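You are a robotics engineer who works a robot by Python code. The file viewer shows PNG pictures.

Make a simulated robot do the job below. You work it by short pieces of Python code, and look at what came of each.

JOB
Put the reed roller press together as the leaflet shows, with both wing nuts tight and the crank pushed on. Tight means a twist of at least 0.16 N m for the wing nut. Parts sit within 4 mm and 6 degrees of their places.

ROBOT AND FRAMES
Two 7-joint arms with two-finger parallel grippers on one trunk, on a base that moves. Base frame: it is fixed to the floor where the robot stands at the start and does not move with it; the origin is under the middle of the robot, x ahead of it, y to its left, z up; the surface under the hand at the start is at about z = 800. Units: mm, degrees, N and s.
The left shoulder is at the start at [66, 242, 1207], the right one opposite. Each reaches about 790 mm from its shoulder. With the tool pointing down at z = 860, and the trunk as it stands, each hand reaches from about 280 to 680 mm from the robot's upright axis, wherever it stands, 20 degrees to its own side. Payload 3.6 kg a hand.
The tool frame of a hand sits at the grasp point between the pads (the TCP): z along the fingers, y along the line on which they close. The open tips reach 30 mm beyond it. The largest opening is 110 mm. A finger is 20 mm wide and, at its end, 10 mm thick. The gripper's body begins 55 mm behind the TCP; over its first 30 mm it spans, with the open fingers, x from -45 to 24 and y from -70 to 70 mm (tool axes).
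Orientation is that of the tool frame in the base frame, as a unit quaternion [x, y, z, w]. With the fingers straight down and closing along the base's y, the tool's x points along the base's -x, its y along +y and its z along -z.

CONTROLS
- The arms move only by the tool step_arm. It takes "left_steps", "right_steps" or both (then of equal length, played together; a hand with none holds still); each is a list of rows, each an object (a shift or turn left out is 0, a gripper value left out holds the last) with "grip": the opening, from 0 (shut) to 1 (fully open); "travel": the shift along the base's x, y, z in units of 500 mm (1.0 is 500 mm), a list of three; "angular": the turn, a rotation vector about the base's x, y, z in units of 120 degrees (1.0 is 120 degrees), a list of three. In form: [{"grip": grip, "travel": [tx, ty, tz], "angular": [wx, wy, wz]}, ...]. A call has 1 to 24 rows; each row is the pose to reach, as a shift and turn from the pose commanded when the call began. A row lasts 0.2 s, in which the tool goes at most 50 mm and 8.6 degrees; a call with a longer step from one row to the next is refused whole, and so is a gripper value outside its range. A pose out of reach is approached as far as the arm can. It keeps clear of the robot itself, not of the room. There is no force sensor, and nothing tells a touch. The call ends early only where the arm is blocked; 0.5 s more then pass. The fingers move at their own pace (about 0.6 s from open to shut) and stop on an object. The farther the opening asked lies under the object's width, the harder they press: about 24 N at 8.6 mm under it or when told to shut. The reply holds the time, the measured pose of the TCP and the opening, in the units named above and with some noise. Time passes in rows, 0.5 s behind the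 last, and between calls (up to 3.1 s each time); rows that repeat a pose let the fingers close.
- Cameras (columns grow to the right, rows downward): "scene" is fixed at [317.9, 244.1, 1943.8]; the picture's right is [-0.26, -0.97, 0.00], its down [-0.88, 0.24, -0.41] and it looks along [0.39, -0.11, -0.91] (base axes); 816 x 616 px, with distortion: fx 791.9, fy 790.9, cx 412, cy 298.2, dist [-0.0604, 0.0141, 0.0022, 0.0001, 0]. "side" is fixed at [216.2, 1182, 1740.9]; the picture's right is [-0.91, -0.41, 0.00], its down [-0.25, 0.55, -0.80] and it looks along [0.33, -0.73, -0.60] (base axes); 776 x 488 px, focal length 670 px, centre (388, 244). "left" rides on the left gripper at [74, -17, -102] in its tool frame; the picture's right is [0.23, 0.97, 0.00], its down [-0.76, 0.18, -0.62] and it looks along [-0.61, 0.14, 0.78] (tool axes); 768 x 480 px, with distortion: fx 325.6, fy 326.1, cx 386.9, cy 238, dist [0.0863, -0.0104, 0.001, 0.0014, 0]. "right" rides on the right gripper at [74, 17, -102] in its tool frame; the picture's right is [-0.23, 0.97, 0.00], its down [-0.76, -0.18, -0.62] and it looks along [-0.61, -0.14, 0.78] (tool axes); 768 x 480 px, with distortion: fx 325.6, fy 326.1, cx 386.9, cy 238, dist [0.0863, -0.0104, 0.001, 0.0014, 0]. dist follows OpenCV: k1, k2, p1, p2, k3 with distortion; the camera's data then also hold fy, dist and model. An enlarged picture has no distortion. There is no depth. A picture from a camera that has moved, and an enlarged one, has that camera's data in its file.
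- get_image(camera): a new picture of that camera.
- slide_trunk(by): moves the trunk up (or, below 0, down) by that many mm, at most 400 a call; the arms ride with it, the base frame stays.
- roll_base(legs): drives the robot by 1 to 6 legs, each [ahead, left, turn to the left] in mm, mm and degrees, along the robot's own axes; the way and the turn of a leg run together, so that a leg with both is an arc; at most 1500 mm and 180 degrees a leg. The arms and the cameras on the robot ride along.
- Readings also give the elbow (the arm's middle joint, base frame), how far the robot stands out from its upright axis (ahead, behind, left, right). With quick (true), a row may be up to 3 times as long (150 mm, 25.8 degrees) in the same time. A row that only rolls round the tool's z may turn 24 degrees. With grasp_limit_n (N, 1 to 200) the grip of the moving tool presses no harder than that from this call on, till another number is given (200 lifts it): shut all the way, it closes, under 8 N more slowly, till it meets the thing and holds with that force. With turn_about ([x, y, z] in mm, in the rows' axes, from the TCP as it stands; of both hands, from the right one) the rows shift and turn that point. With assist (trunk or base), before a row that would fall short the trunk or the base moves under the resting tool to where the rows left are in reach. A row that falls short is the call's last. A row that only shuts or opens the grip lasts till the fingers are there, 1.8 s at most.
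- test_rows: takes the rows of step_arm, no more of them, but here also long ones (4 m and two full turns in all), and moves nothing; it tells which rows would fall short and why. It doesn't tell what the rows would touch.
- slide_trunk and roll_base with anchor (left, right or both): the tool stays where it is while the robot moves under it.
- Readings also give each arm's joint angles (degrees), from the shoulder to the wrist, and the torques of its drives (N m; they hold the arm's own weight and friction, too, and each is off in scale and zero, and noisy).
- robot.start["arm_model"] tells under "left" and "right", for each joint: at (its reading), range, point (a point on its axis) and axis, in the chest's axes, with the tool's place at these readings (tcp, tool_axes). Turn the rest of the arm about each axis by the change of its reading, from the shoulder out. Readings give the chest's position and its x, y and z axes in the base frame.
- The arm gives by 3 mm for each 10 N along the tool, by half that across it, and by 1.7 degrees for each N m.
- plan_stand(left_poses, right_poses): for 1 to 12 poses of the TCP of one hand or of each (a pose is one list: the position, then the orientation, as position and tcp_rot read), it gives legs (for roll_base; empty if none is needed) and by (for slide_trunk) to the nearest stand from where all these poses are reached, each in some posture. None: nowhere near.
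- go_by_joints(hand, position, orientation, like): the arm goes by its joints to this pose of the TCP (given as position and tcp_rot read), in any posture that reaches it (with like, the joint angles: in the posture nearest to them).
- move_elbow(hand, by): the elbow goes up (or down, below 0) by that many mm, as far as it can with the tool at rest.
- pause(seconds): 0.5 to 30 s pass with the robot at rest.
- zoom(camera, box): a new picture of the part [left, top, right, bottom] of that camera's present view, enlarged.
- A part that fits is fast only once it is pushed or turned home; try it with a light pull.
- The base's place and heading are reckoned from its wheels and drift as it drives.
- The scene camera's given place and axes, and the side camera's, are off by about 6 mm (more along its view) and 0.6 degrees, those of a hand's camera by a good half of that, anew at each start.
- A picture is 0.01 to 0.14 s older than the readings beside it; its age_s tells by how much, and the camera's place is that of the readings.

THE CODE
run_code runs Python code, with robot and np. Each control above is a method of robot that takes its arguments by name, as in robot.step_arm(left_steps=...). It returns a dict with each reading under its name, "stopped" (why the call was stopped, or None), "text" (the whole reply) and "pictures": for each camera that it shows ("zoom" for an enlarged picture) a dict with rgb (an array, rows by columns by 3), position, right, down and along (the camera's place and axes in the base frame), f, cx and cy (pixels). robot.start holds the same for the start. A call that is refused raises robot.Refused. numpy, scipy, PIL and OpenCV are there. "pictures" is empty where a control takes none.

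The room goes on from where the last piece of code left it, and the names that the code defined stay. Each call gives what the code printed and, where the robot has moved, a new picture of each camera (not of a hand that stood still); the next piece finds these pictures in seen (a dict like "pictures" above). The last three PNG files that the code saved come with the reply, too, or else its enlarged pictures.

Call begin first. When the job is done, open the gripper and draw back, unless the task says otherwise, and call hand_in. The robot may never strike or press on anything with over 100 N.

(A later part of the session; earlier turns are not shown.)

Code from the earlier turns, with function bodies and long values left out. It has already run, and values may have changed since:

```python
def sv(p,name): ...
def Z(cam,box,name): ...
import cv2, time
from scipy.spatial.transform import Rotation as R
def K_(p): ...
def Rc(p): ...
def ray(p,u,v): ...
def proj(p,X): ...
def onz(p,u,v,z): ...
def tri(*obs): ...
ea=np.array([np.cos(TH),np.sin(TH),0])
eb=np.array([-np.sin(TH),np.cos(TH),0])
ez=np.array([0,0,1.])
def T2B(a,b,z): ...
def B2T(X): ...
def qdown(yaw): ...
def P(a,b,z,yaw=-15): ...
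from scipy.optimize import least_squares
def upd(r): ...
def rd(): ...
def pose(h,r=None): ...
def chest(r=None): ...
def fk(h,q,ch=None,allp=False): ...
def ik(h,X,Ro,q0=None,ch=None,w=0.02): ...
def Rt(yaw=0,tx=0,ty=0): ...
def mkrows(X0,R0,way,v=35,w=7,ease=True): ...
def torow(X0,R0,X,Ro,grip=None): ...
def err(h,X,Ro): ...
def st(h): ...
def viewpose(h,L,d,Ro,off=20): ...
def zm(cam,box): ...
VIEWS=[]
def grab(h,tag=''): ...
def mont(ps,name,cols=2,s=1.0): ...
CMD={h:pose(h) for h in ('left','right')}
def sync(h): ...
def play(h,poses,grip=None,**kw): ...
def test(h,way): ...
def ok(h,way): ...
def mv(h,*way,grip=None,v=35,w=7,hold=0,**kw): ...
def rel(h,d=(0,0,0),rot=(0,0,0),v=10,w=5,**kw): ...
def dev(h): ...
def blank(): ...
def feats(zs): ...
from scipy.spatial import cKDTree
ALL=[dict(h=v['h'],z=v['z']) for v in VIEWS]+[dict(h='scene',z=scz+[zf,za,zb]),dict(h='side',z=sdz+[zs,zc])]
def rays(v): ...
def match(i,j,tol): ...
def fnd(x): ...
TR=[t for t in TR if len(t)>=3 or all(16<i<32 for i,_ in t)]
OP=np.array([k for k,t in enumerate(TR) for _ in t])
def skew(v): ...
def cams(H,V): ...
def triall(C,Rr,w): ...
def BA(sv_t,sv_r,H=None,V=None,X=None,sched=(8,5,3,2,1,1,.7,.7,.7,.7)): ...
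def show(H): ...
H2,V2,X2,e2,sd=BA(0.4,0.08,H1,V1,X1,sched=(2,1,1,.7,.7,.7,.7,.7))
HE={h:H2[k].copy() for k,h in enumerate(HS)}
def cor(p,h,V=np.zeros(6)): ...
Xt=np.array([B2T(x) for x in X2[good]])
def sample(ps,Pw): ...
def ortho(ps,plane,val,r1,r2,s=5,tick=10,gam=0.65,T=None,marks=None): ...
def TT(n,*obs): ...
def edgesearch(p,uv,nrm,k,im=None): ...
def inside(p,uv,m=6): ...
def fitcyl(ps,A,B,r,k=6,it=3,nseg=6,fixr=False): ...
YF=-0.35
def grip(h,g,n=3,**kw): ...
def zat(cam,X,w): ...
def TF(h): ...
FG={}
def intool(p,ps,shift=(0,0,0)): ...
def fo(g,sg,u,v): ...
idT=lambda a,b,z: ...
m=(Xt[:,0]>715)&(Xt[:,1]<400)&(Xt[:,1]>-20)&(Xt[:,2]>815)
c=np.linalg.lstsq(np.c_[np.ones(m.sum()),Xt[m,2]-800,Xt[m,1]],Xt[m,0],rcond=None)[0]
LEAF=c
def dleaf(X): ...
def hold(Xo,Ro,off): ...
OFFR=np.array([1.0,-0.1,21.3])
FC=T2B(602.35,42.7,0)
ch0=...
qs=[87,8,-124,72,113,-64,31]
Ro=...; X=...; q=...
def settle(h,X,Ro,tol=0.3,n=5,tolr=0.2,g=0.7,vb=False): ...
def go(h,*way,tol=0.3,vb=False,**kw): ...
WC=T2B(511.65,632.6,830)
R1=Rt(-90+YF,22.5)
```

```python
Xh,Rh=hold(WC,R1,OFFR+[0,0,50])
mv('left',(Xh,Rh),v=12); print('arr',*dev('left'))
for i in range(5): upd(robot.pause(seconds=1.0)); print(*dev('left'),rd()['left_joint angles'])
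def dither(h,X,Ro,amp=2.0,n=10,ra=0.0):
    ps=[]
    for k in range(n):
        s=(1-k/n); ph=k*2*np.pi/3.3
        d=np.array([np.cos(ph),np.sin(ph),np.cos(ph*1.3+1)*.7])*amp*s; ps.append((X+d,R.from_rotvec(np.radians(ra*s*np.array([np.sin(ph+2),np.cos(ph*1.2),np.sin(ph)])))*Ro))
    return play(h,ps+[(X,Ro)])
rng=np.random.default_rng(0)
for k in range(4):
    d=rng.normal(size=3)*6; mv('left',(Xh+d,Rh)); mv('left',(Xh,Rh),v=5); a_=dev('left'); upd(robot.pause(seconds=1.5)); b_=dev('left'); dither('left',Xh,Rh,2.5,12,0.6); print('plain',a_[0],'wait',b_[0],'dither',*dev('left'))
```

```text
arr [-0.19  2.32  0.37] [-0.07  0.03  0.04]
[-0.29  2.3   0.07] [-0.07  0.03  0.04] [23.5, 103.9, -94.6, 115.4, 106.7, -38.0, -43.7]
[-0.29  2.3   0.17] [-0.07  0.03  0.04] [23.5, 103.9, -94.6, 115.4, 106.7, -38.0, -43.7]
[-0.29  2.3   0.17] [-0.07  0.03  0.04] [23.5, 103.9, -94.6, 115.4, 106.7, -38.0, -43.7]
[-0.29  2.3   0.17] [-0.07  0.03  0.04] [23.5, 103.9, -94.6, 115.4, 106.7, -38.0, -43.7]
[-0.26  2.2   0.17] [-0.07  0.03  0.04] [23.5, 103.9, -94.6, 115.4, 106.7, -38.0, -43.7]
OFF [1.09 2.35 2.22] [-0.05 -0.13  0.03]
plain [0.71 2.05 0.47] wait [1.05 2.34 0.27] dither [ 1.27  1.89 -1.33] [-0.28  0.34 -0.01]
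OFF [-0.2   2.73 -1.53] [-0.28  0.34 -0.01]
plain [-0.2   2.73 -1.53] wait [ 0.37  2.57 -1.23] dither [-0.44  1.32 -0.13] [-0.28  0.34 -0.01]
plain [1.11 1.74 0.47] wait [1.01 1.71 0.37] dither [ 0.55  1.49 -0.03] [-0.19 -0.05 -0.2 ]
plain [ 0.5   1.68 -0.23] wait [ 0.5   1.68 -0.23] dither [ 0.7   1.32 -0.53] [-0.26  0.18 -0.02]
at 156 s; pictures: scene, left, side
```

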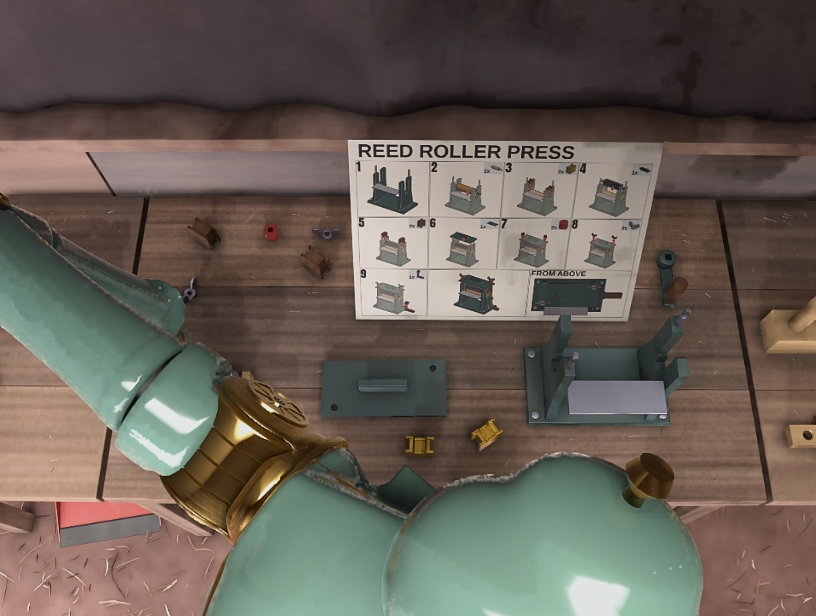

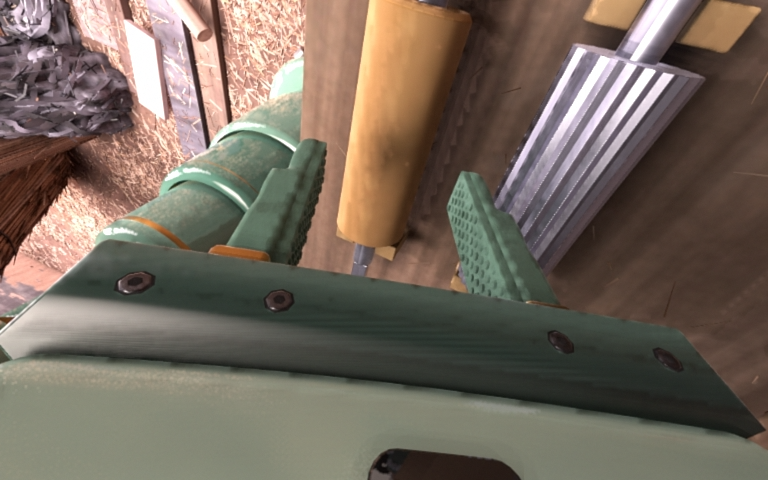

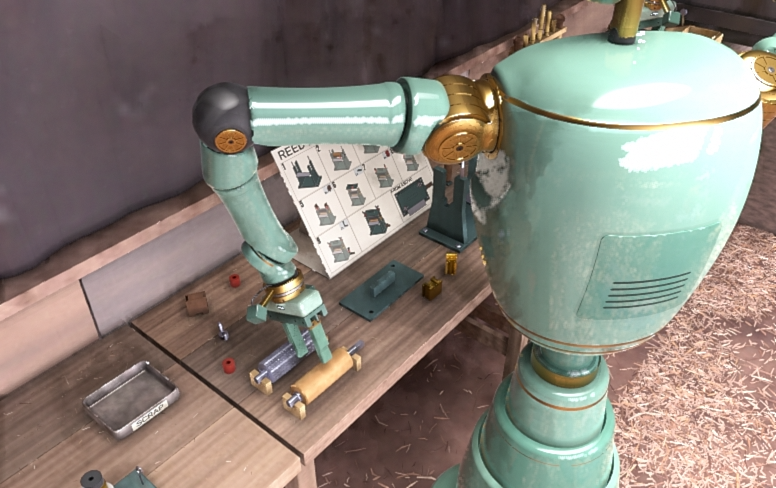

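```python
def settle(h,X,Ro,tol=0.5,n=8,tolr=0.4,g=0.45,vb=False,wt=(1,1,1)):
    for i in range(n+1):
        e,eo=err(h,X,Ro)
        if vb: print('  ',B2T(e),B2T(eo))
        if (np.abs(B2T(e)*wt).max()<tol and np.linalg.norm(eo)<tolr) or i==n: break
        if np.linalg.norm(e)>5: print('settle: too far'); break
        Xc,Rc_=CMD[h]; play(h,[(Xc-e*g,R.from_rotvec(-np.radians(eo)*g*.7)*Rc_)]); CMD[h]=(Xc,Rc_)
    return B2T(e),B2T(eo),i
def go(h,*way,tol=0.5,vb=False,wt=(1,1,1),n=8,**kw):
    mv(h,*way,**kw); return settle(h,*way[-1],tol=tol,vb=vb,wt=wt,n=n)
print(settle('left',Xh,Rh,vb=True))
print(go('left',hold(WC,R1,OFFR),v=12,vb=True))
grip('left',0,4); st('left'); print(dev('left'))
mv('left',hold(WC+ez*2.5,R1,OFFR),v=2); print(dev('left'))
print(test('left',[hold(WC+ez*2.5,Rt(-90+YF,t),OFFR) for t in np.linspace(22.5,-22.5,10)]))
mont([zat('side',WC,130),zm('left',[200,70,560,295])],'a.png',2)
```

```text
[ 0.7   1.32 -0.53] [-0.26  0.18 -0.02]
   [-0.15  0.26  0.77] [-0.26  0.18 -0.02]
   [0.32 1.21 0.87] [-0.26  0.18 -0.02]
   [-0.46  1.42 -0.83] [-0.33  0.09 -0.  ]
   [ 0.2  -0.68  0.17] [ 0.21  0.24 -0.11]
   [ 0.1  -0.71  0.17] [ 0.21  0.24 -0.11]
   [ 0.4  -1.04 -0.33] [-0.12 -0.04  0.12]
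   [-1.2   0.29 -0.03] [ 0.   -0.02 -0.07]
   [ 0.7  -0.23  0.17] [-0.07  0.03  0.04]
(array([ 0.7 , -0.23,  0.17]), array([-0.07,  0.03,  0.04]), 8)
   [-0.34 -0.38 -0.54] [-0.07  0.03  0.04]
   [-0.13 -0.42 -0.64] [-0.07  0.03  0.04]
   [-0.15 -0.32 -0.84] [-0.07  0.03  0.04]
   [0.74 1.78 1.86] [-0.07  0.03  0.04]
   [ 0.08 -1.19  0.46] [-0.07  0.03  0.04]
   [-0.3  -0.16 -1.24] [-0.07  0.03  0.04]
   [-0.18 -0.23 -1.34] [-0.09  0.04 -0.05]
   [ 0.12 -0.56  0.16] [-0.09  0.04 -0.05]
   [ 0.09 -0.46  0.16] [-0.09  0.04 -0.05]
(array([ 0.09, -0.46,  0.16]), array([-0.09,  0.04, -0.05]), 8)
left abz [519.47 631.05 850.1 ] w 43.2 q [21.4, 96.0, -97.9, 110.8, 98.8, -31.3, -39.7] tq [1.38, 12.43, 0.13, -0.55, 0.15, -0.3, -0.12] elb [ 583.  699. 1307.]
(array([-0.41, -0.5 ,  0.46]), array([ 0.02, -0.04,  0.02]))
(array([ 0.03,  1.69, -0.84]), array([-0.05, -0.13,  0.03]))
every row is in reach
at 167 s; pictures: scene, left, side, a.png
```

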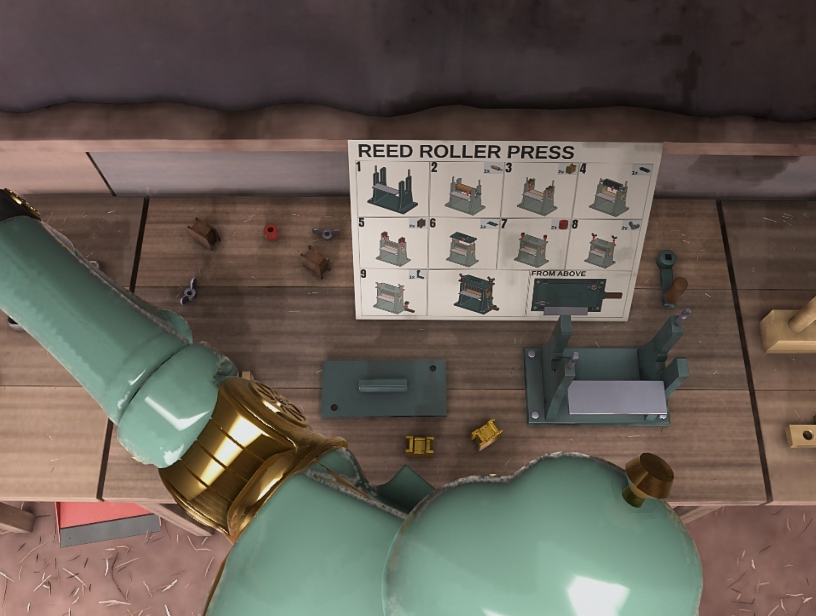

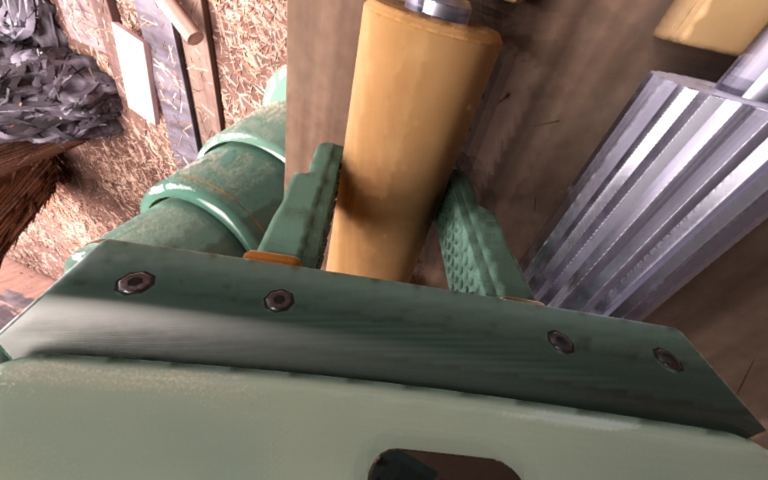

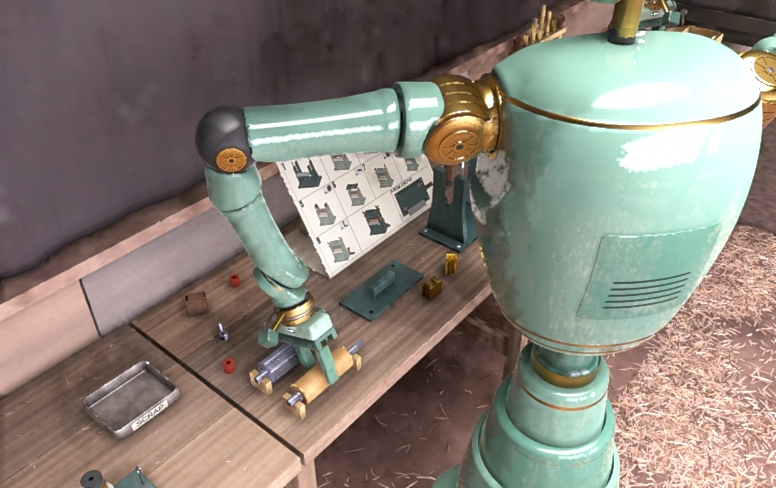

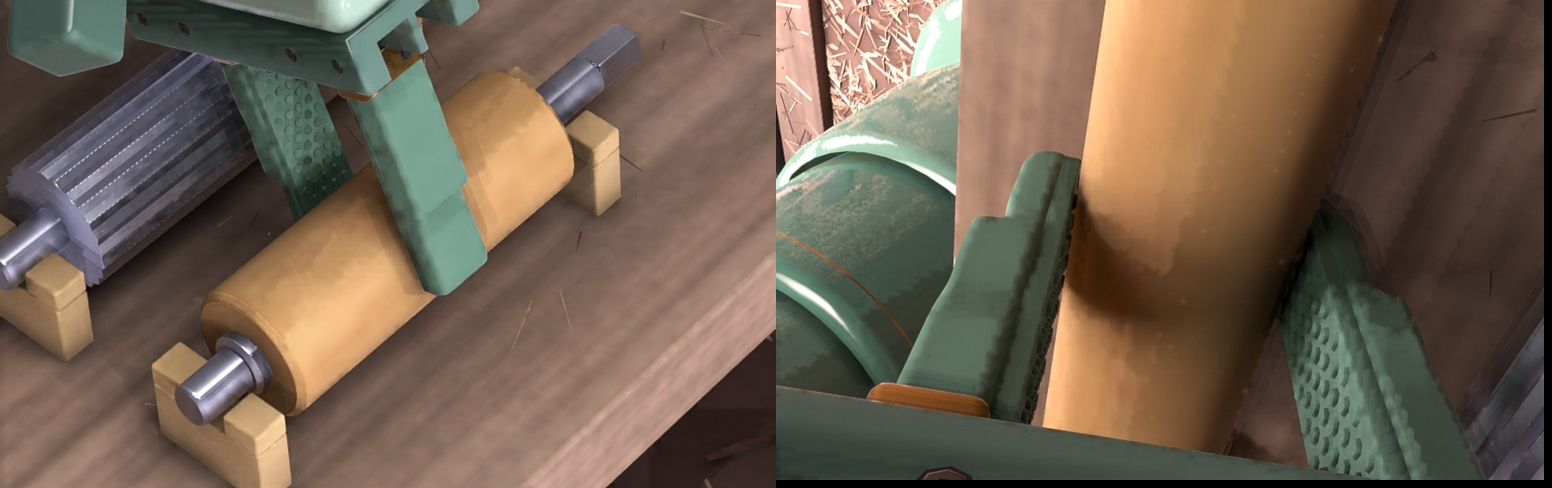

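```python
mv('left',hold(WC+ez*18,R1,OFFR),v=5)
ps=[hold(WC+ez*18,Rt(-90+YF,t),OFFR) for t in np.linspace(22.5,-22.5,21)[1:]]
play('left',ps); R2=Rt(-90+YF,-22.5); print(dev('left'))
print(go('left',hold(WC+ez*12,R2,OFFR),v=4,tol=0.6)); st('left')
zs_=zat('side',WC+ez*10,130); zl=cor(zm('left',[200,0,600,250]),'left')
X,Ro=pose('left'); c=X+Ro.apply(OFFR); ax=Ro.apply([1,0,0])
fitcyl([zs_,zl],c-ax*55,c+ax*55,22,k=8,fixr=True); print('exp',B2T(c-ax*55),B2T(c+ax*55))
mont([zs_,zl],'a.png',2)
```

```text
(array([-0.06,  1.34,  1.08]), array([ 0.13, -0.1 ,  0.21]))
(array([-0.27, -0.58,  0.18]), array([ 0.3 , -0.1 ,  0.16]), 4)
left abz [503.32 631.07 861.9 ] w 43.2 q [44.4, 88.5, -147.8, 125.6, -18.8, -71.4, 89.2] tq [-1.66, 9.17, -2.98, 1.79, -0.01, -0.54, -0.2] elb [ 583.  695. 1275.]
cyl [512.94 577.15 840.38] [513.62 687.16 839.04] 22 18 0.08
exp [511.23 577.15 841.91] [511.6  687.15 842.49]
at 175 s; pictures: scene, left, side, a.png
```

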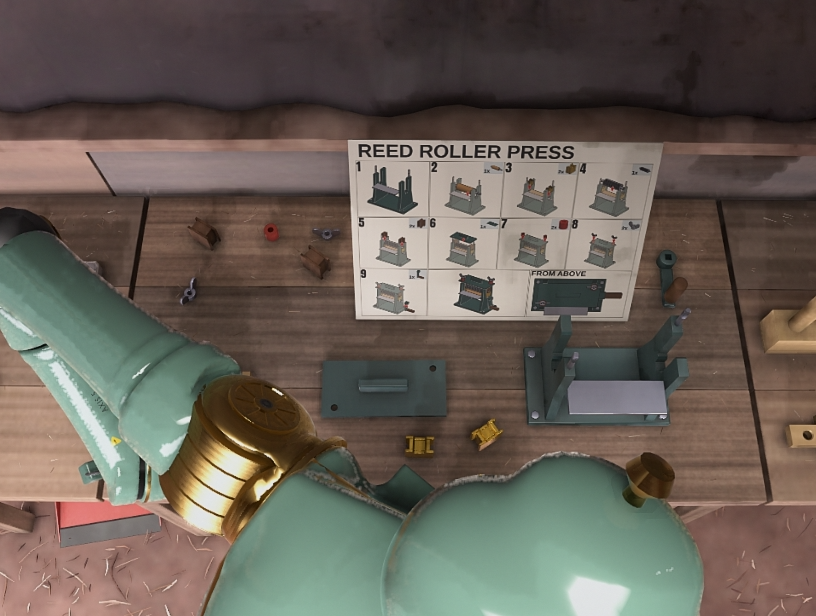

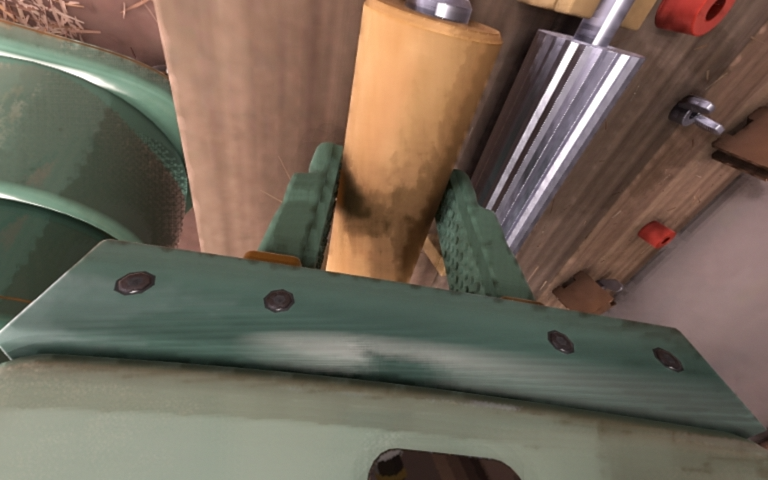

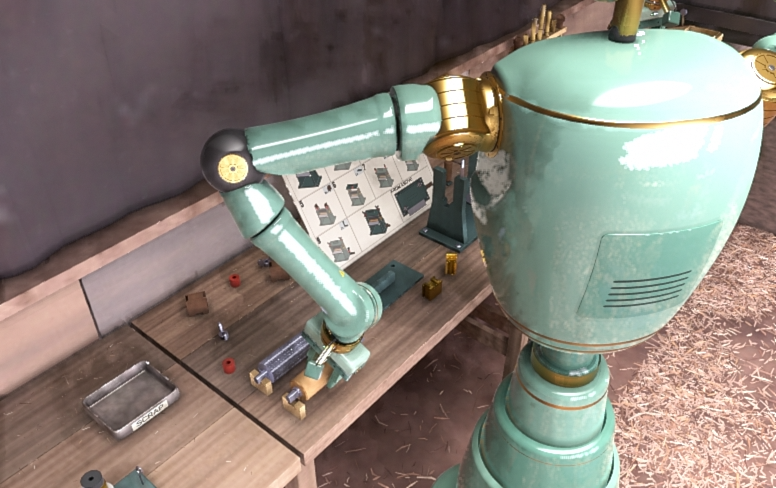

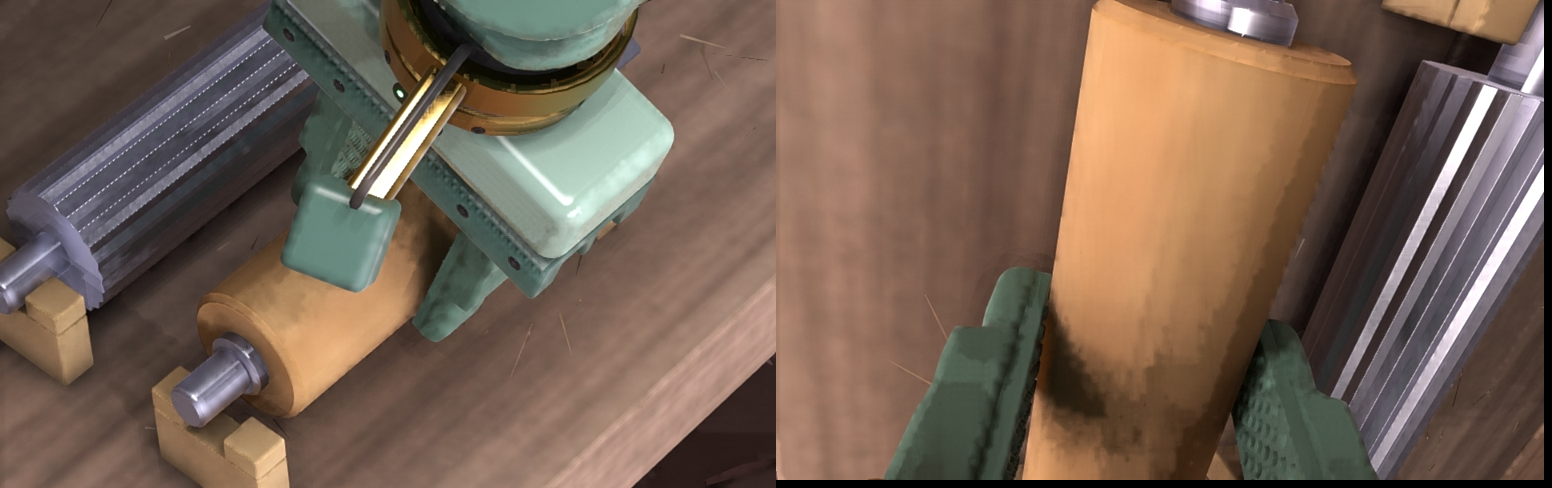

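```python
def rollfit(vb=True):
    zl=intool(cor(zm('left',[200,0,600,250]),'left'),pose('left'))
    import io,contextlib
    with contextlib.redirect_stdout(io.StringIO()): A,B,r=fitcyl([zl],[-30,0,22],[55,0,22],22,k=8,fixr=True,nseg=10,it=4)
    return A,B
print(rollfit())
for dz in (8,5,2.5,0.5):
    mv('left',hold(WC+ez*dz+ea*(-0.5),R2,OFFR),v=2); print(dz,*dev('left'),rollfit(),rd()['left_joint torques'])
mont([zat('side',WC,130),zm('left',[200,0,600,250])],'a.png',2)
```

```text
(array([-30.  ,   0.68,  25.18]), array([55.  ,  0.46, 24.78]))
8 [ 0.89  0.84 -0.92] [ 0.3  -0.1   0.16] (array([-30.  ,  -0.29,  22.93]), array([55.  , -0.42, 22.98])) [-1.7, 9.28, -2.93, 1.69, 0.06, -0.6, -0.2]
5 [ 1.51  1.21 -1.22] [0.17 0.14 0.22] (array([-30.  ,  -1.05,  23.74]), array([55.01, -1.08, 23.55])) [-1.72, 9.69, -2.9, 1.52, -0.11, -0.44, -0.21]
2.5 [-0.27  2.08 -0.62] [-0.34 -0.   -0.04] (array([-30.  ,  -0.29,  24.03]), array([55.  , -0.62, 23.89])) [-1.4, 10.45, -3.0, 1.56, 0.09, -0.41, -0.24]
0.5 [-0.99  1.27  1.38] [-0.05  0.03  0.18] (array([-30. ,   0.1,  24.4]), array([55.  ,  0.24, 24.22])) [-1.38, 8.93, -2.3, 0.95, -0.09, -0.31, -0.15]
at 178 s; pictures: scene, left, side, a.png
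```

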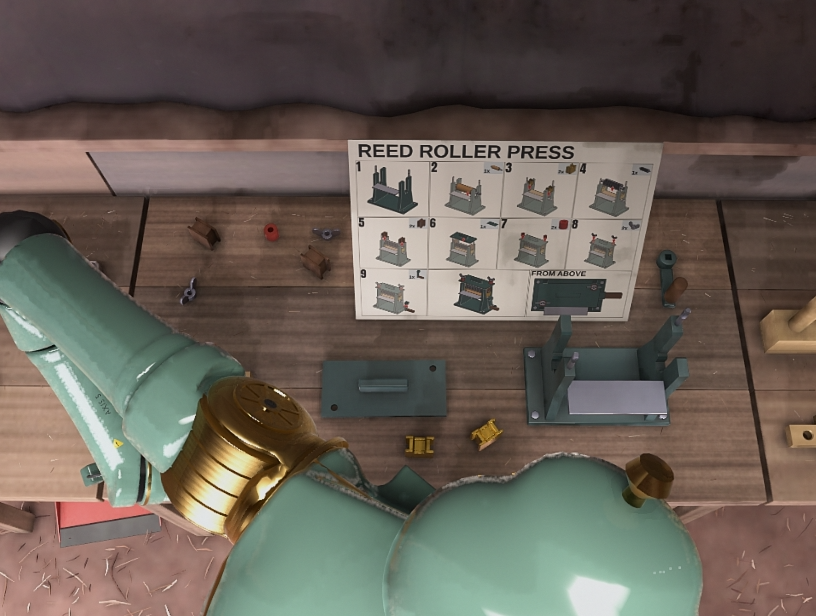

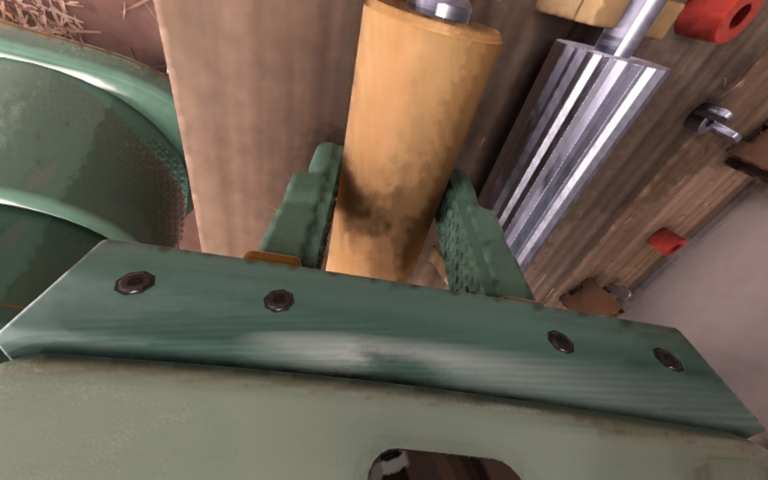

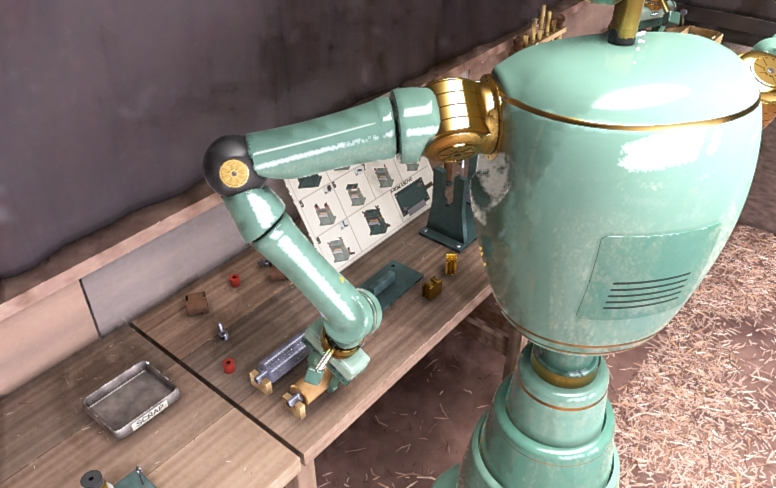

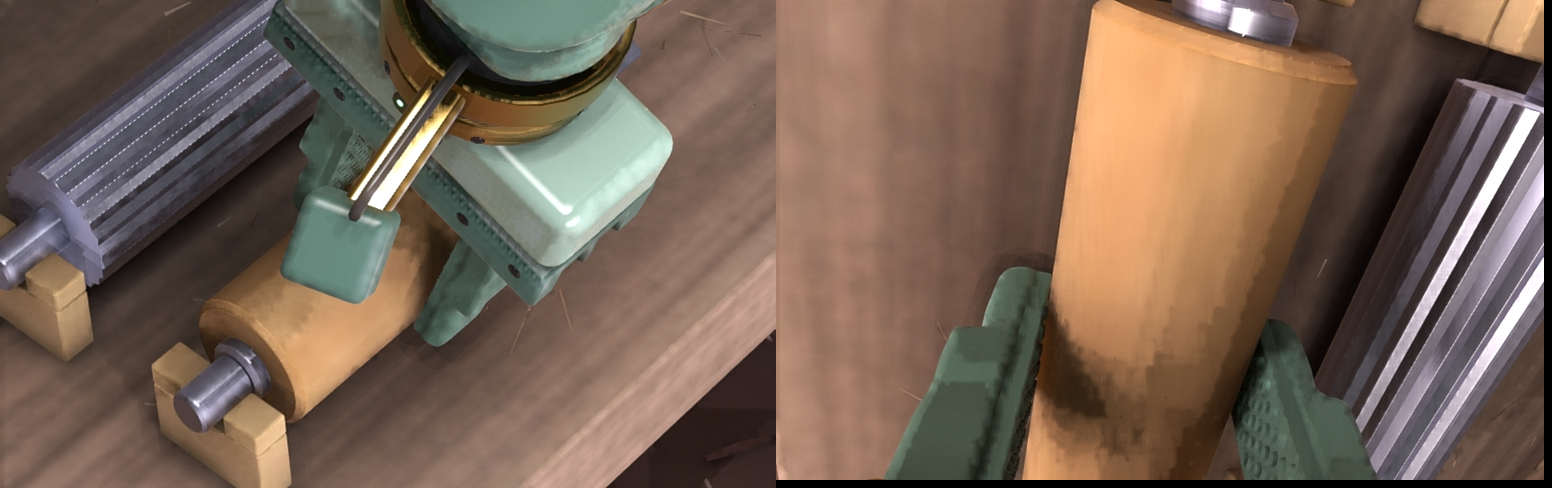

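```python
mv('left',hold(WC-ez*0.5,R2,OFFR),v=2)
grip('left',56)
mv('left',hold(WC,R2,OFFR+[0,0,45]),v=10)
mv('left',hold(WC,Rt(-90+YF),OFFR+[0,0,45]),w=5)
def camtool(p,h):
    return np.array(p['position'])
for i in range(6):
    r=play('left',[CMD['left']]); p=robot.get_image(camera='left'); X,Ro=pose('left',r); 
    print(r['t'],B2T(X),'fk',B2T(fk('left',r['left_joint angles'])[0]),'cam in reply',Ro.inv().apply(r['pictures']['left']['position']-X) if 'left' in r['pictures'] else None,'get_image',Ro.inv().apply(p['pictures']['left']['position']-X),'zoom',Ro.inv().apply(zm('left',[0,0,100,60])['position']-X),r['chest position'])
print(p.keys(),p['text'])
for i in range(3):
    r=upd(robot.pause(seconds=.5)); X,Ro=pose('left',r); p=robot.get_image(camera='left'); print(r['t'],B2T(X),Ro.inv().apply(p['pictures']['left']['position']-X))
blank()
```

```text
OFF [-1.61  1.34  2.38] [-0.15 -0.32  0.07]
183.6 [511.8  632.62 895.9 ] fk [511.23 633.38 893.95] cam in reply None get_image [  74.5   -16.87 -101.92] zoom [  74.5   -16.87 -101.92] [283.3, 214.5, 1301.8]
183.9 [511.71 632.6  895.8 ] fk [511.44 633.27 893.95] cam in reply None get_image [  74.4   -16.84 -102.02] zoom [  74.4   -16.84 -102.02] [283.4, 214.4, 1301.8]
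184.2 [511.73 632.5  895.8 ] fk [511.07 632.65 893.57] cam in reply None get_image [  74.5   -16.87 -102.02] zoom [  74.5   -16.87 -102.02] [283.4, 214.4, 1301.8]
184.5 [511.64 632.47 895.8 ] fk [510.98 632.62 893.58] cam in reply None get_image [  74.52  -16.77 -101.92] zoom [  74.52  -16.77 -101.92] [283.3, 214.4, 1301.8]
184.8 [511.73 632.5  895.8 ] fk [511.07 632.65 893.57] cam in reply None get_image [  74.5   -16.87 -101.92] zoom [  74.5   -16.87 -101.92] [283.4, 214.4, 1301.8]
185.1 [511.64 632.47 895.8 ] fk [511.07 632.65 893.58] cam in reply None get_image [  74.52  -16.77 -101.92] zoom [  74.52  -16.77 -101.92] [283.4, 214.4, 1301.8]
dict_keys(['stopped', 'text', 'taken', 'pictures']) taken
185.6 [511.73 632.5  895.8 ] [  74.5   -16.87 -102.02]
186.1 [511.73 632.5  895.8 ] [  74.5   -16.87 -102.02]
186.6 [511.73 632.5  895.8 ] [  74.5   -16.87 -102.02]
at 187 s; pictures: scene, left, side, a.png
```

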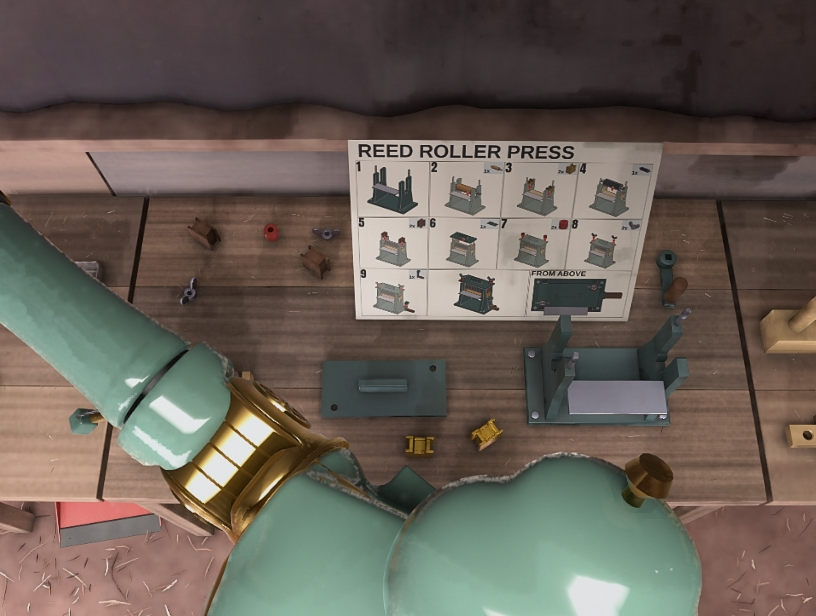

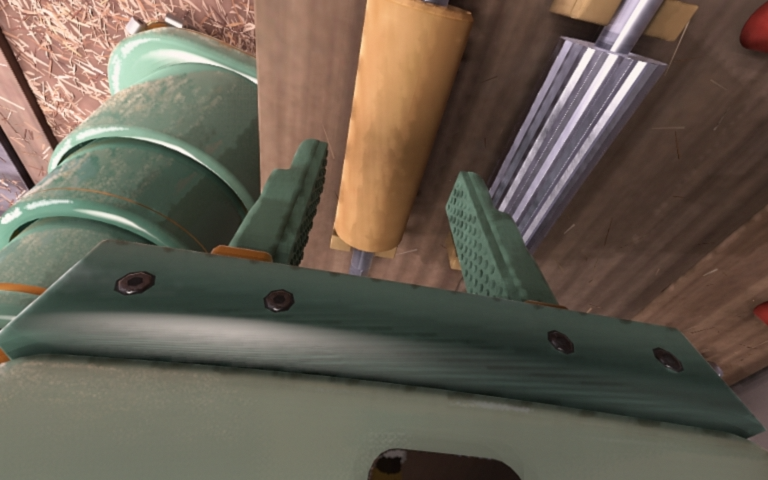

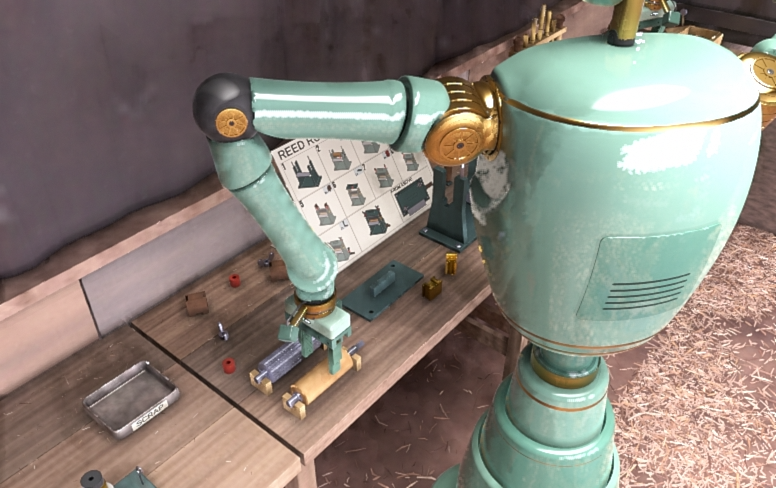

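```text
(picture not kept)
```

```python
X0,R0_=CMD['left']; box=[200,0,600,250]; ref=cor(zm('left',box),'left'); Xr=pose('left')[0]; fk0=fk('left',rd()['left_joint angles'])[0]; cam0=ref['position']
def patch(p):
    q=dict(ref); q['rgb']=p['rgb']; g1,g2=np.meshgrid(np.arange(490,530,.1),np.arange(640,695,.1)); Pw=g1[...,None]*ea+g2[...,None]*eb+ez*845
    return cv2.cvtColor(sample(q,Pw),cv2.COLOR_RGB2GRAY).astype(np.float32)
sref=zat('side',Xr+ez*50,130); u0,v0=proj(sref,Xr+R0_.apply([24,-45,-62])).astype(int)
def gray(p): return cv2.cvtColor(p['rgb'],cv2.COLOR_RGB2GRAY).astype(np.float32)
def shiftpx(p0,p1,u,v,w=40,s=25):
    res=cv2.matchTemplate(gray(p1)[v-w-s:v+w+s,u-w-s:u+w+s],gray(p0)[v-w:v+w,u-w:u+w],cv2.TM_CCOEFF_NORMED); j,i=np.unravel_index(res.argmax(),res.shape)
    sx=.5*(res[j,i-1]-res[j,i+1])/(res[j,i-1]-2*res[j,i]+res[j,i+1]); sy=.5*(res[j-1,i]-res[j+1,i])/(res[j-1,i]-2*res[j,i]+res[j+1,i]); return np.array([i+sx-s,j+sy-s])
Pq=Xr+R0_.apply([24,-45,-62]); mmpx=np.linalg.norm(Pq-sref['position'])/sref['f']
for k,d in enumerate([.5,1,1.5,2,2.5,3,2.5,2,1.5,1,.5,0]):
    r=play('left',[(X0+ea*d,R0_)]); a_=pose('left')[0]-Xr; r=upd(robot.pause(seconds=.5)); b_=pose('left')[0]-Xr
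    s1=zat('side',Xr+ez*50,130); px=shiftpx(sref,s1,u0,v0)
    f_=lambda dX: (proj(sref,Pq+dX)-proj(sref,Pq))*mmpx
    print(d,'step',B2T(a_),'rest',B2T(b_),'fk',B2T(fk('left',r['left_joint angles'])[0]-fk0),'| side mm: seen',px*mmpx,'cmd',f_(ea*d),'rest',f_(b_))
blank()
```

```text
0.5 step [0. 0. 0.] rest [0. 0. 0.] fk [0. 0. 0.] | side mm: seen [ 0.01 -0.  ] cmd [-0.37 -0.23] rest [0. 0.]
1 step [ 1.53 -0.31 -0.9 ] rest [ 1.31 -0.27 -0.9 ] fk [ 1.21 -0.14 -0.15] | side mm: seen [-0.59 -0.37] cmd [-0.74 -0.46] rest [-0.73 -0.11]
1.5 step [ 1.31 -0.27 -0.9 ] rest [ 1.31 -0.27 -0.9 ] fk [ 1.11 -0.17 -0.15] | side mm: seen [-0.59 -0.37] cmd [-1.11 -0.69] rest [-0.73 -0.11]
2 step [ 1.31 -0.27 -0.9 ] rest [ 1.31 -0.27 -0.9 ] fk [ 1.21 -0.14 -0.15] | side mm: seen [-0.61 -0.38] cmd [-1.48 -0.92] rest [-0.73 -0.11]
2.5 step [2.25 0.5  0.  ] rest [ 2.25  0.5  -0.1 ] fk [2.72 1.04 0.85] | side mm: seen [-2.21 -0.97] cmd [-1.85 -1.15] rest [-2.   -0.68]
3 step [ 2.15  0.47 -0.1 ] rest [ 2.15  0.47 -0.1 ] fk [2.72 1.04 0.85] | side mm: seen [-2.13 -0.98] cmd [-2.22 -1.38] rest [-1.92 -0.65]
2.5 step [ 2.15  0.47 -0.1 ] rest [ 2.15  0.47 -0.1 ] fk [2.72 1.04 0.85] | side mm: seen [-2.14 -0.98] cmd [-1.85 -1.15] rest [-1.92 -0.65]
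2 step [ 2.15  0.47 -0.1 ] rest [ 2.15  0.47 -0.1 ] fk [2.72 1.04 0.85] | side mm: seen [-2.14 -0.98] cmd [-1.48 -0.92] rest [-1.92 -0.65]
1.5 step [2.02 0.96 0.6 ] rest [2.05 0.86 0.6 ] fk [1.35 0.38 0.26] | side mm: seen [-0.75 -1.06] cmd [-1.11 -0.69] rest [-2.15 -0.89]
1 step [2.05 0.86 0.6 ] rest [2.05 0.86 0.6 ] fk [1.35 0.38 0.26] | side mm: seen [-0.78 -1.05] cmd [-0.74 -0.46] rest [-2.15 -0.89]
0.5 step [0.97 0.26 1.4 ] rest [0.97 0.26 1.4 ] fk [-0.03  0.35  0.92] | side mm: seen [-0.31 -0.68] cmd [-0.37 -0.23] rest [-0.97 -1.31]
0 step [-0.04 -0.63 -0.3 ] rest [ 0.18 -0.68 -0.5 ] fk [-0.72  0.27  0.54] | side mm: seen [ 0.04 -0.01] cmd [0. 0.] rest [ 0.37 -0.11]
at 197 s; pictures: scene, side, a.png
```

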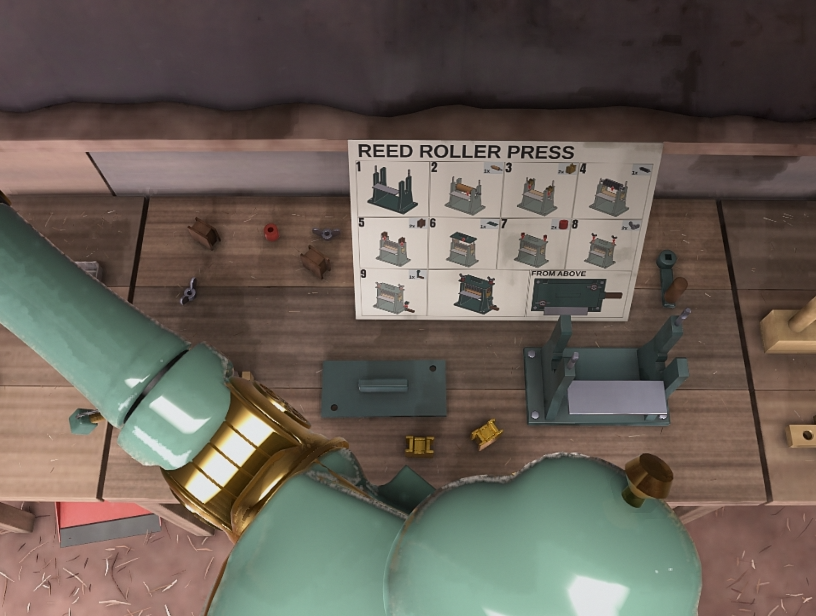

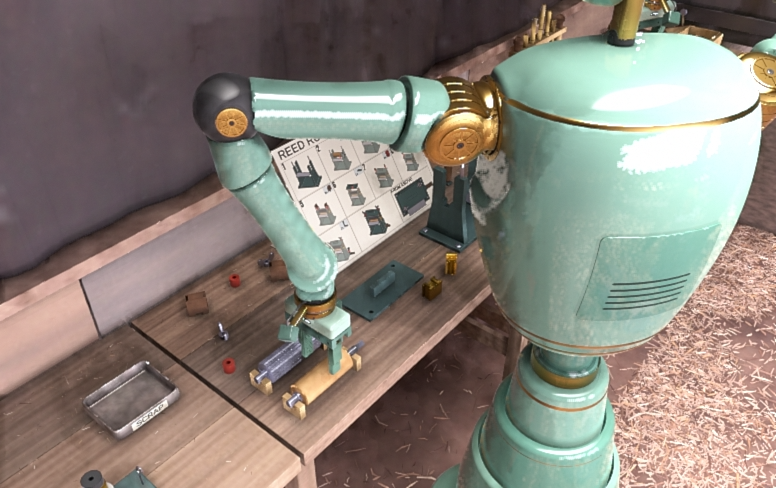

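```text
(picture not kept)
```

```python
MNT={}
for h in ('left','right'):
    Rs=[];Ps=[]
    for v in VIEWS:
        if v['h']!=h: continue
        X,Ro=pose(h,v['r']); Rs.append(Ro.inv()*R.from_matrix(Rc(v['full']))); Ps.append(Ro.inv().apply(v['full']['position']-X))
    Rm=R.concatenate(Rs).mean(); Pm=np.median(Ps,0); print(h,Pm,np.std(Ps,0),np.degrees(np.std([(r_*Rm.inv()).as_rotvec() for r_ in Rs],0)))
    MNT[h]=(Pm+Rm.apply(HE[h][:3]),Rm*R.from_rotvec(HE[h][3:])); print(MNT[h][0])
def tcam(p,h,shift=(0,0,0)):
    q=dict(p); q['position']=MNT[h][0]-np.array(shift); q['right'],q['down'],q['along']=MNT[h][1].as_matrix().T; return q
def tpose(p,h):
    "tool pose from a corrected hand picture"
    Ro=R.from_matrix(Rc(p))*MNT[h][1].inv(); return p['position']-Ro.apply(MNT[h][0]),Ro
def fo(g,sg,u,v): return (tcam(FG[g][0],'left',(0,sg*FG[g][2]/2,0)),u+.5,v+.5)
print(tri(fo(110,-1,125,120),fo(60,-1,261,150),fo(20,-1,364,172)))
print(tri(fo(110,1,680,238),fo(60,1,566,214),fo(20,1,470,194)))
print(tri(fo(110,1,641,307),fo(60,1,535,293),fo(20,1,447,278)))
tT=lambda a,b,z: np.array([b,a,-z],float); tX=lambda a,b,z: np.array([b,a,-z],float)
mont([ortho(tcam(FG[110][0],'left'),'a',55.7,(-20,20),(-40,20),9,5,T=tT),ortho(tcam(FG[60][0],'left'),'a',30.7,(-20,20),(-40,20),9,5,T=tT),ortho(tcam(FG[0][0],'left'),'b',10,(-20,20),(-40,20),9,5,T=tT)],'a.png',3)
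```

```text
left [  74.15  -17.64 -102.77] [1.19 0.97 0.68] [0.08 0.08 0.06]
[  68.36  -17.31 -100.17]
right [  74.34   18.46 -101.59] [0.47 0.57 0.83] [0.09 0.09 0.1 ]
[  72.03   17.47 -101.9 ]
(array([10.45, -0.87, 28.77]), [0.2, 0.1, 0.1])
(array([10.54,  0.41, 28.37]), [0.0, 0.1, 0.0])
(array([-9.58,  1.37, 30.19]), [1.1, 0.3, 0.7])
at 197 s; pictures: a.png
```

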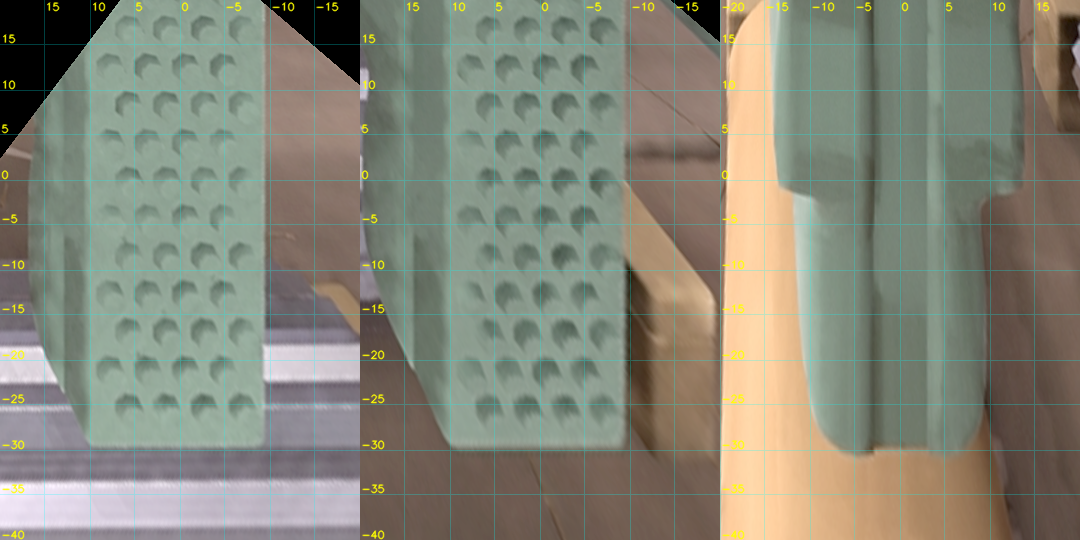

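```python
MNT['left']=(MNT['left'][0]+np.array([-0.6,0.25,0.1]),MNT['left'][1])
MNT['right']=(np.array([74,17,-102.])+(MNT['right'][1]*R.from_rotvec(HE['right'][3:]).inv()).apply(HE['right'][:3]),MNT['right'][1])
emax=np.zeros(len(TR)); np.maximum.at(emax,OP,e2); XA=np.array([B2T(x) for x in X2]); nobs=np.bincount(OP)
ontab=(np.abs(XA[:,2]-800)<1.0); dl=(LEAF[0]+LEAF[1]*(XA[:,2]-800)+LEAF[2]*XA[:,1]-XA[:,0]); onleaf=(np.abs(dl)<1.5)&(XA[:,1]<405)&(XA[:,1]>-30)&(XA[:,2]>801)
onfr=(XA[:,0]>525)&(XA[:,0]<680)&(XA[:,1]>-70)&(XA[:,1]<155)&(nobs>=3)
keep=(emax<0.9)&(ontab|onleaf|onfr); print(keep.sum(),ontab.sum(),onleaf.sum(),onfr.sum())
MAPX=np.array([X2[k] for k in np.where(keep)[0] for i,f in TR[k]]); MAPD=np.array([ALL[i]['d'][f] for k in np.where(keep)[0] for i,f in TR[k]]); MAPK=np.array([k for k in np.where(keep)[0] for _ in TR[k]])
def vp(h): return tpose(cor(zm(h,[0,0,128,80]),h),h)
def pnp(zs,rad=8,st_=0.7,sr=0.15,vb=True):
    n,d,s=feats(zs); p=zs[0]; C=p['position']; Rr=Rc(p); f=670.
    xc=(MAPX-C)@Rr; m=np.where(xc[:,2]>60)[0]; uv=xc[m,:2]/xc[m,2:]; k=(np.abs(uv)<1.3).all(1); m,uv=m[k],uv[k]
    L=cKDTree(n).query_ball_point(uv,rad/f); best={}
    for mi,l in zip(m,L):
        if not l: continue
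        sim=d[l]@MAPD[mi]; j=sim.argmax()
        if sim[j]>0.9 and sim[j]>best.get(MAPK[mi],(0,))[0]: best[MAPK[mi]]=(sim[j],l[j],mi)
    if len(best)<8: return np.zeros(6),0
    Xm=MAPX[[b[2] for b in best.values()]]; nn=n[[b[1] for b in best.values()]]
    def res(x):
        c=(Xm-C-Rr@x[:3])@Rr@R.from_rotvec(np.radians(x[3:])).as_matrix(); return (c[:,:2]/c[:,2:]-nn)*f
    x=np.zeros(6)
    for c in (rad/2,2,1,.7,.7):
        for _ in range(2):
            w=1/(1+(np.linalg.norm(res(x),axis=1)/c)**2); s=least_squares(lambda y:np.r_[(res(y)*w[:,None]).ravel()/.6,y[:3]/st_,y[3:]/sr],x,method='lm'); x=s.x
    return np.r_[x[:3],np.radians(x[3:])],int((np.linalg.norm(res(x),axis=1)<1).sum())
def app(p,V):
    q=dict(p); R_=Rc(p); q['position']=p['position']+R_@V[:3]; q['right'],q['down'],q['along']=(R_@R.from_rotvec(V[3:]).as_matrix()).T; return q
LV={}
def loc(h,vb=False,**kw):
    zs=[cor(zm(h,b),h) for b in ([0,0,384,240],[192,0,576,240],[384,0,768,240])]
    V,n=pnp(zs,**kw); LV[h]=V; zs=[app(p,V) for p in zs]; LV[h+'z']=zs; LV[h+'n']=n
    if vb: print('loc',h,n,V[:3],np.degrees(V[3:]))
    return tpose(zs[0],h)
def hz(h,box): return app(cor(zm(h,box),h),LV[h])
t0=time.time()
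for k,d in enumerate([0,1.5,3,4.5,3,1.5,0,-1.5]):
    play('left',[(X0+ea*d,R0_)]*2); a_=pose('left')[0]-X0-ea*d; b_=vp('left')[0]-X0-ea*d; c_=loc('left')[0]-X0-ea*d
    print(d,'read',B2T(a_),'cam',B2T(b_),'pnp',B2T(c_),LV['leftn'])
print(time.time()-t0); blank()
```

```text
2576 3045 1059 153
0 read [ 0.17  0.22 -1.  ] cam [ 0.42  2.09 -1.  ] pnp [-0.43  1.79 -0.39] 25
1.5 read [-0.7   0.18 -1.2 ] cam [ 0.15  2.11 -1.28] pnp [-0.59  1.51 -0.54] 29
3 read [ 0.36  1.08 -1.9 ] cam [-0.4   2.43 -0.87] pnp [-0.19  1.52 -1.04] 31
4.5 read [-0.46  0.85 -0.2 ] cam [ 0.25  1.73 -0.18] pnp [-0.56  1.39 -0.32] 33
3 read [ 0.55 -0.01 -2.2 ] cam [-0.34  2.29 -2.32] pnp [ 0.04  1.53 -0.99] 34
1.5 read [-0.34  0.8  -0.2 ] cam [ 0.4   2.53 -0.54] pnp [-0.64  2.22 -0.16] 25
0 read [-0.9   0.35 -1.  ] cam [ 0.04  2.51 -1.9 ] pnp [-0.57  2.03 -0.42] 29
-1.5 read [ 0.37  1.22 -0.3 ] cam [ 0.78  2.11 -0.99] pnp [-0.27  1.87 -0.25] 28
72.51447868347168
at 202 s; pictures: scene, side, a.png
```

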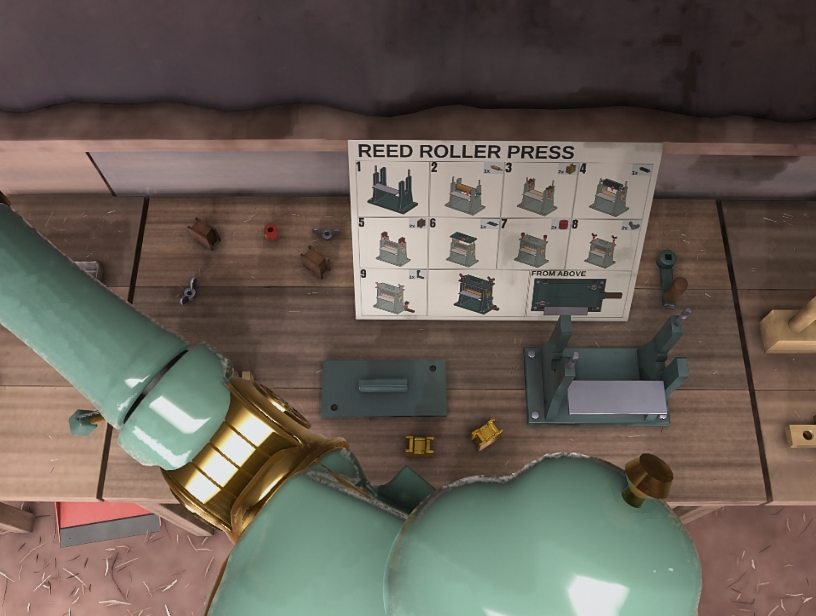

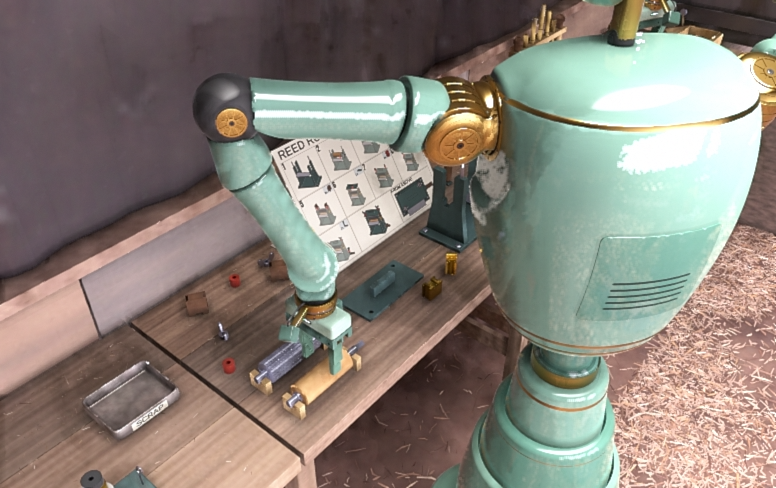

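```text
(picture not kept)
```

```python
def cal(h,**kw):
    X,Ro=loc(h,**kw); d=B2T(X-CMD[h][0]); dr=B2T(np.degrees((Ro*CMD[h][1].inv()).as_rotvec())); CMD[h]=(X,Ro); print('cal',LV[h+'n'],d,dr); return X,Ro
Rv=Rt(-90+YF,0,-15); ims=[];EV=[]
for b in (697,568):
    X=T2B(511.6,b,830+160)-Rv.apply(MNT['left'][0]); X=X
    Rv=Rt(-90+YF,0,12); X=T2B(511.6,b,830+185)-Rv.apply(MNT['left'][0]); mv('left',(X,Rv)); cal('left')
    p=cor(robot.get_image(camera='left')['pictures']['left'],'left'); u,v=proj(p,T2B(511.6,b,830)); print(u,v,B2T(X))
    z_=hz('left',[u-100,max(0,v-62),u+100,max(0,v-62)+125]); EV.append(z_); ims.append(ortho(z_,'z',830,(b-50,b+30),(484,540),9,5,gam=.8))
mont(ims,'a.png',2)
```

```text
cal 44 [-0.14  1.81 -0.72] [-0.13  0.15  0.09]
368.97770188096405 72.14885956630667 [528.38 651.42 903.03]
cal 33 [-0.34 -0.46 -0.02] [-0.06  0.18  0.13]
371.0523870349416 66.0266168950528 [528.38 522.42 903.03]
at 205 s; pictures: scene, left, side, a.png
```

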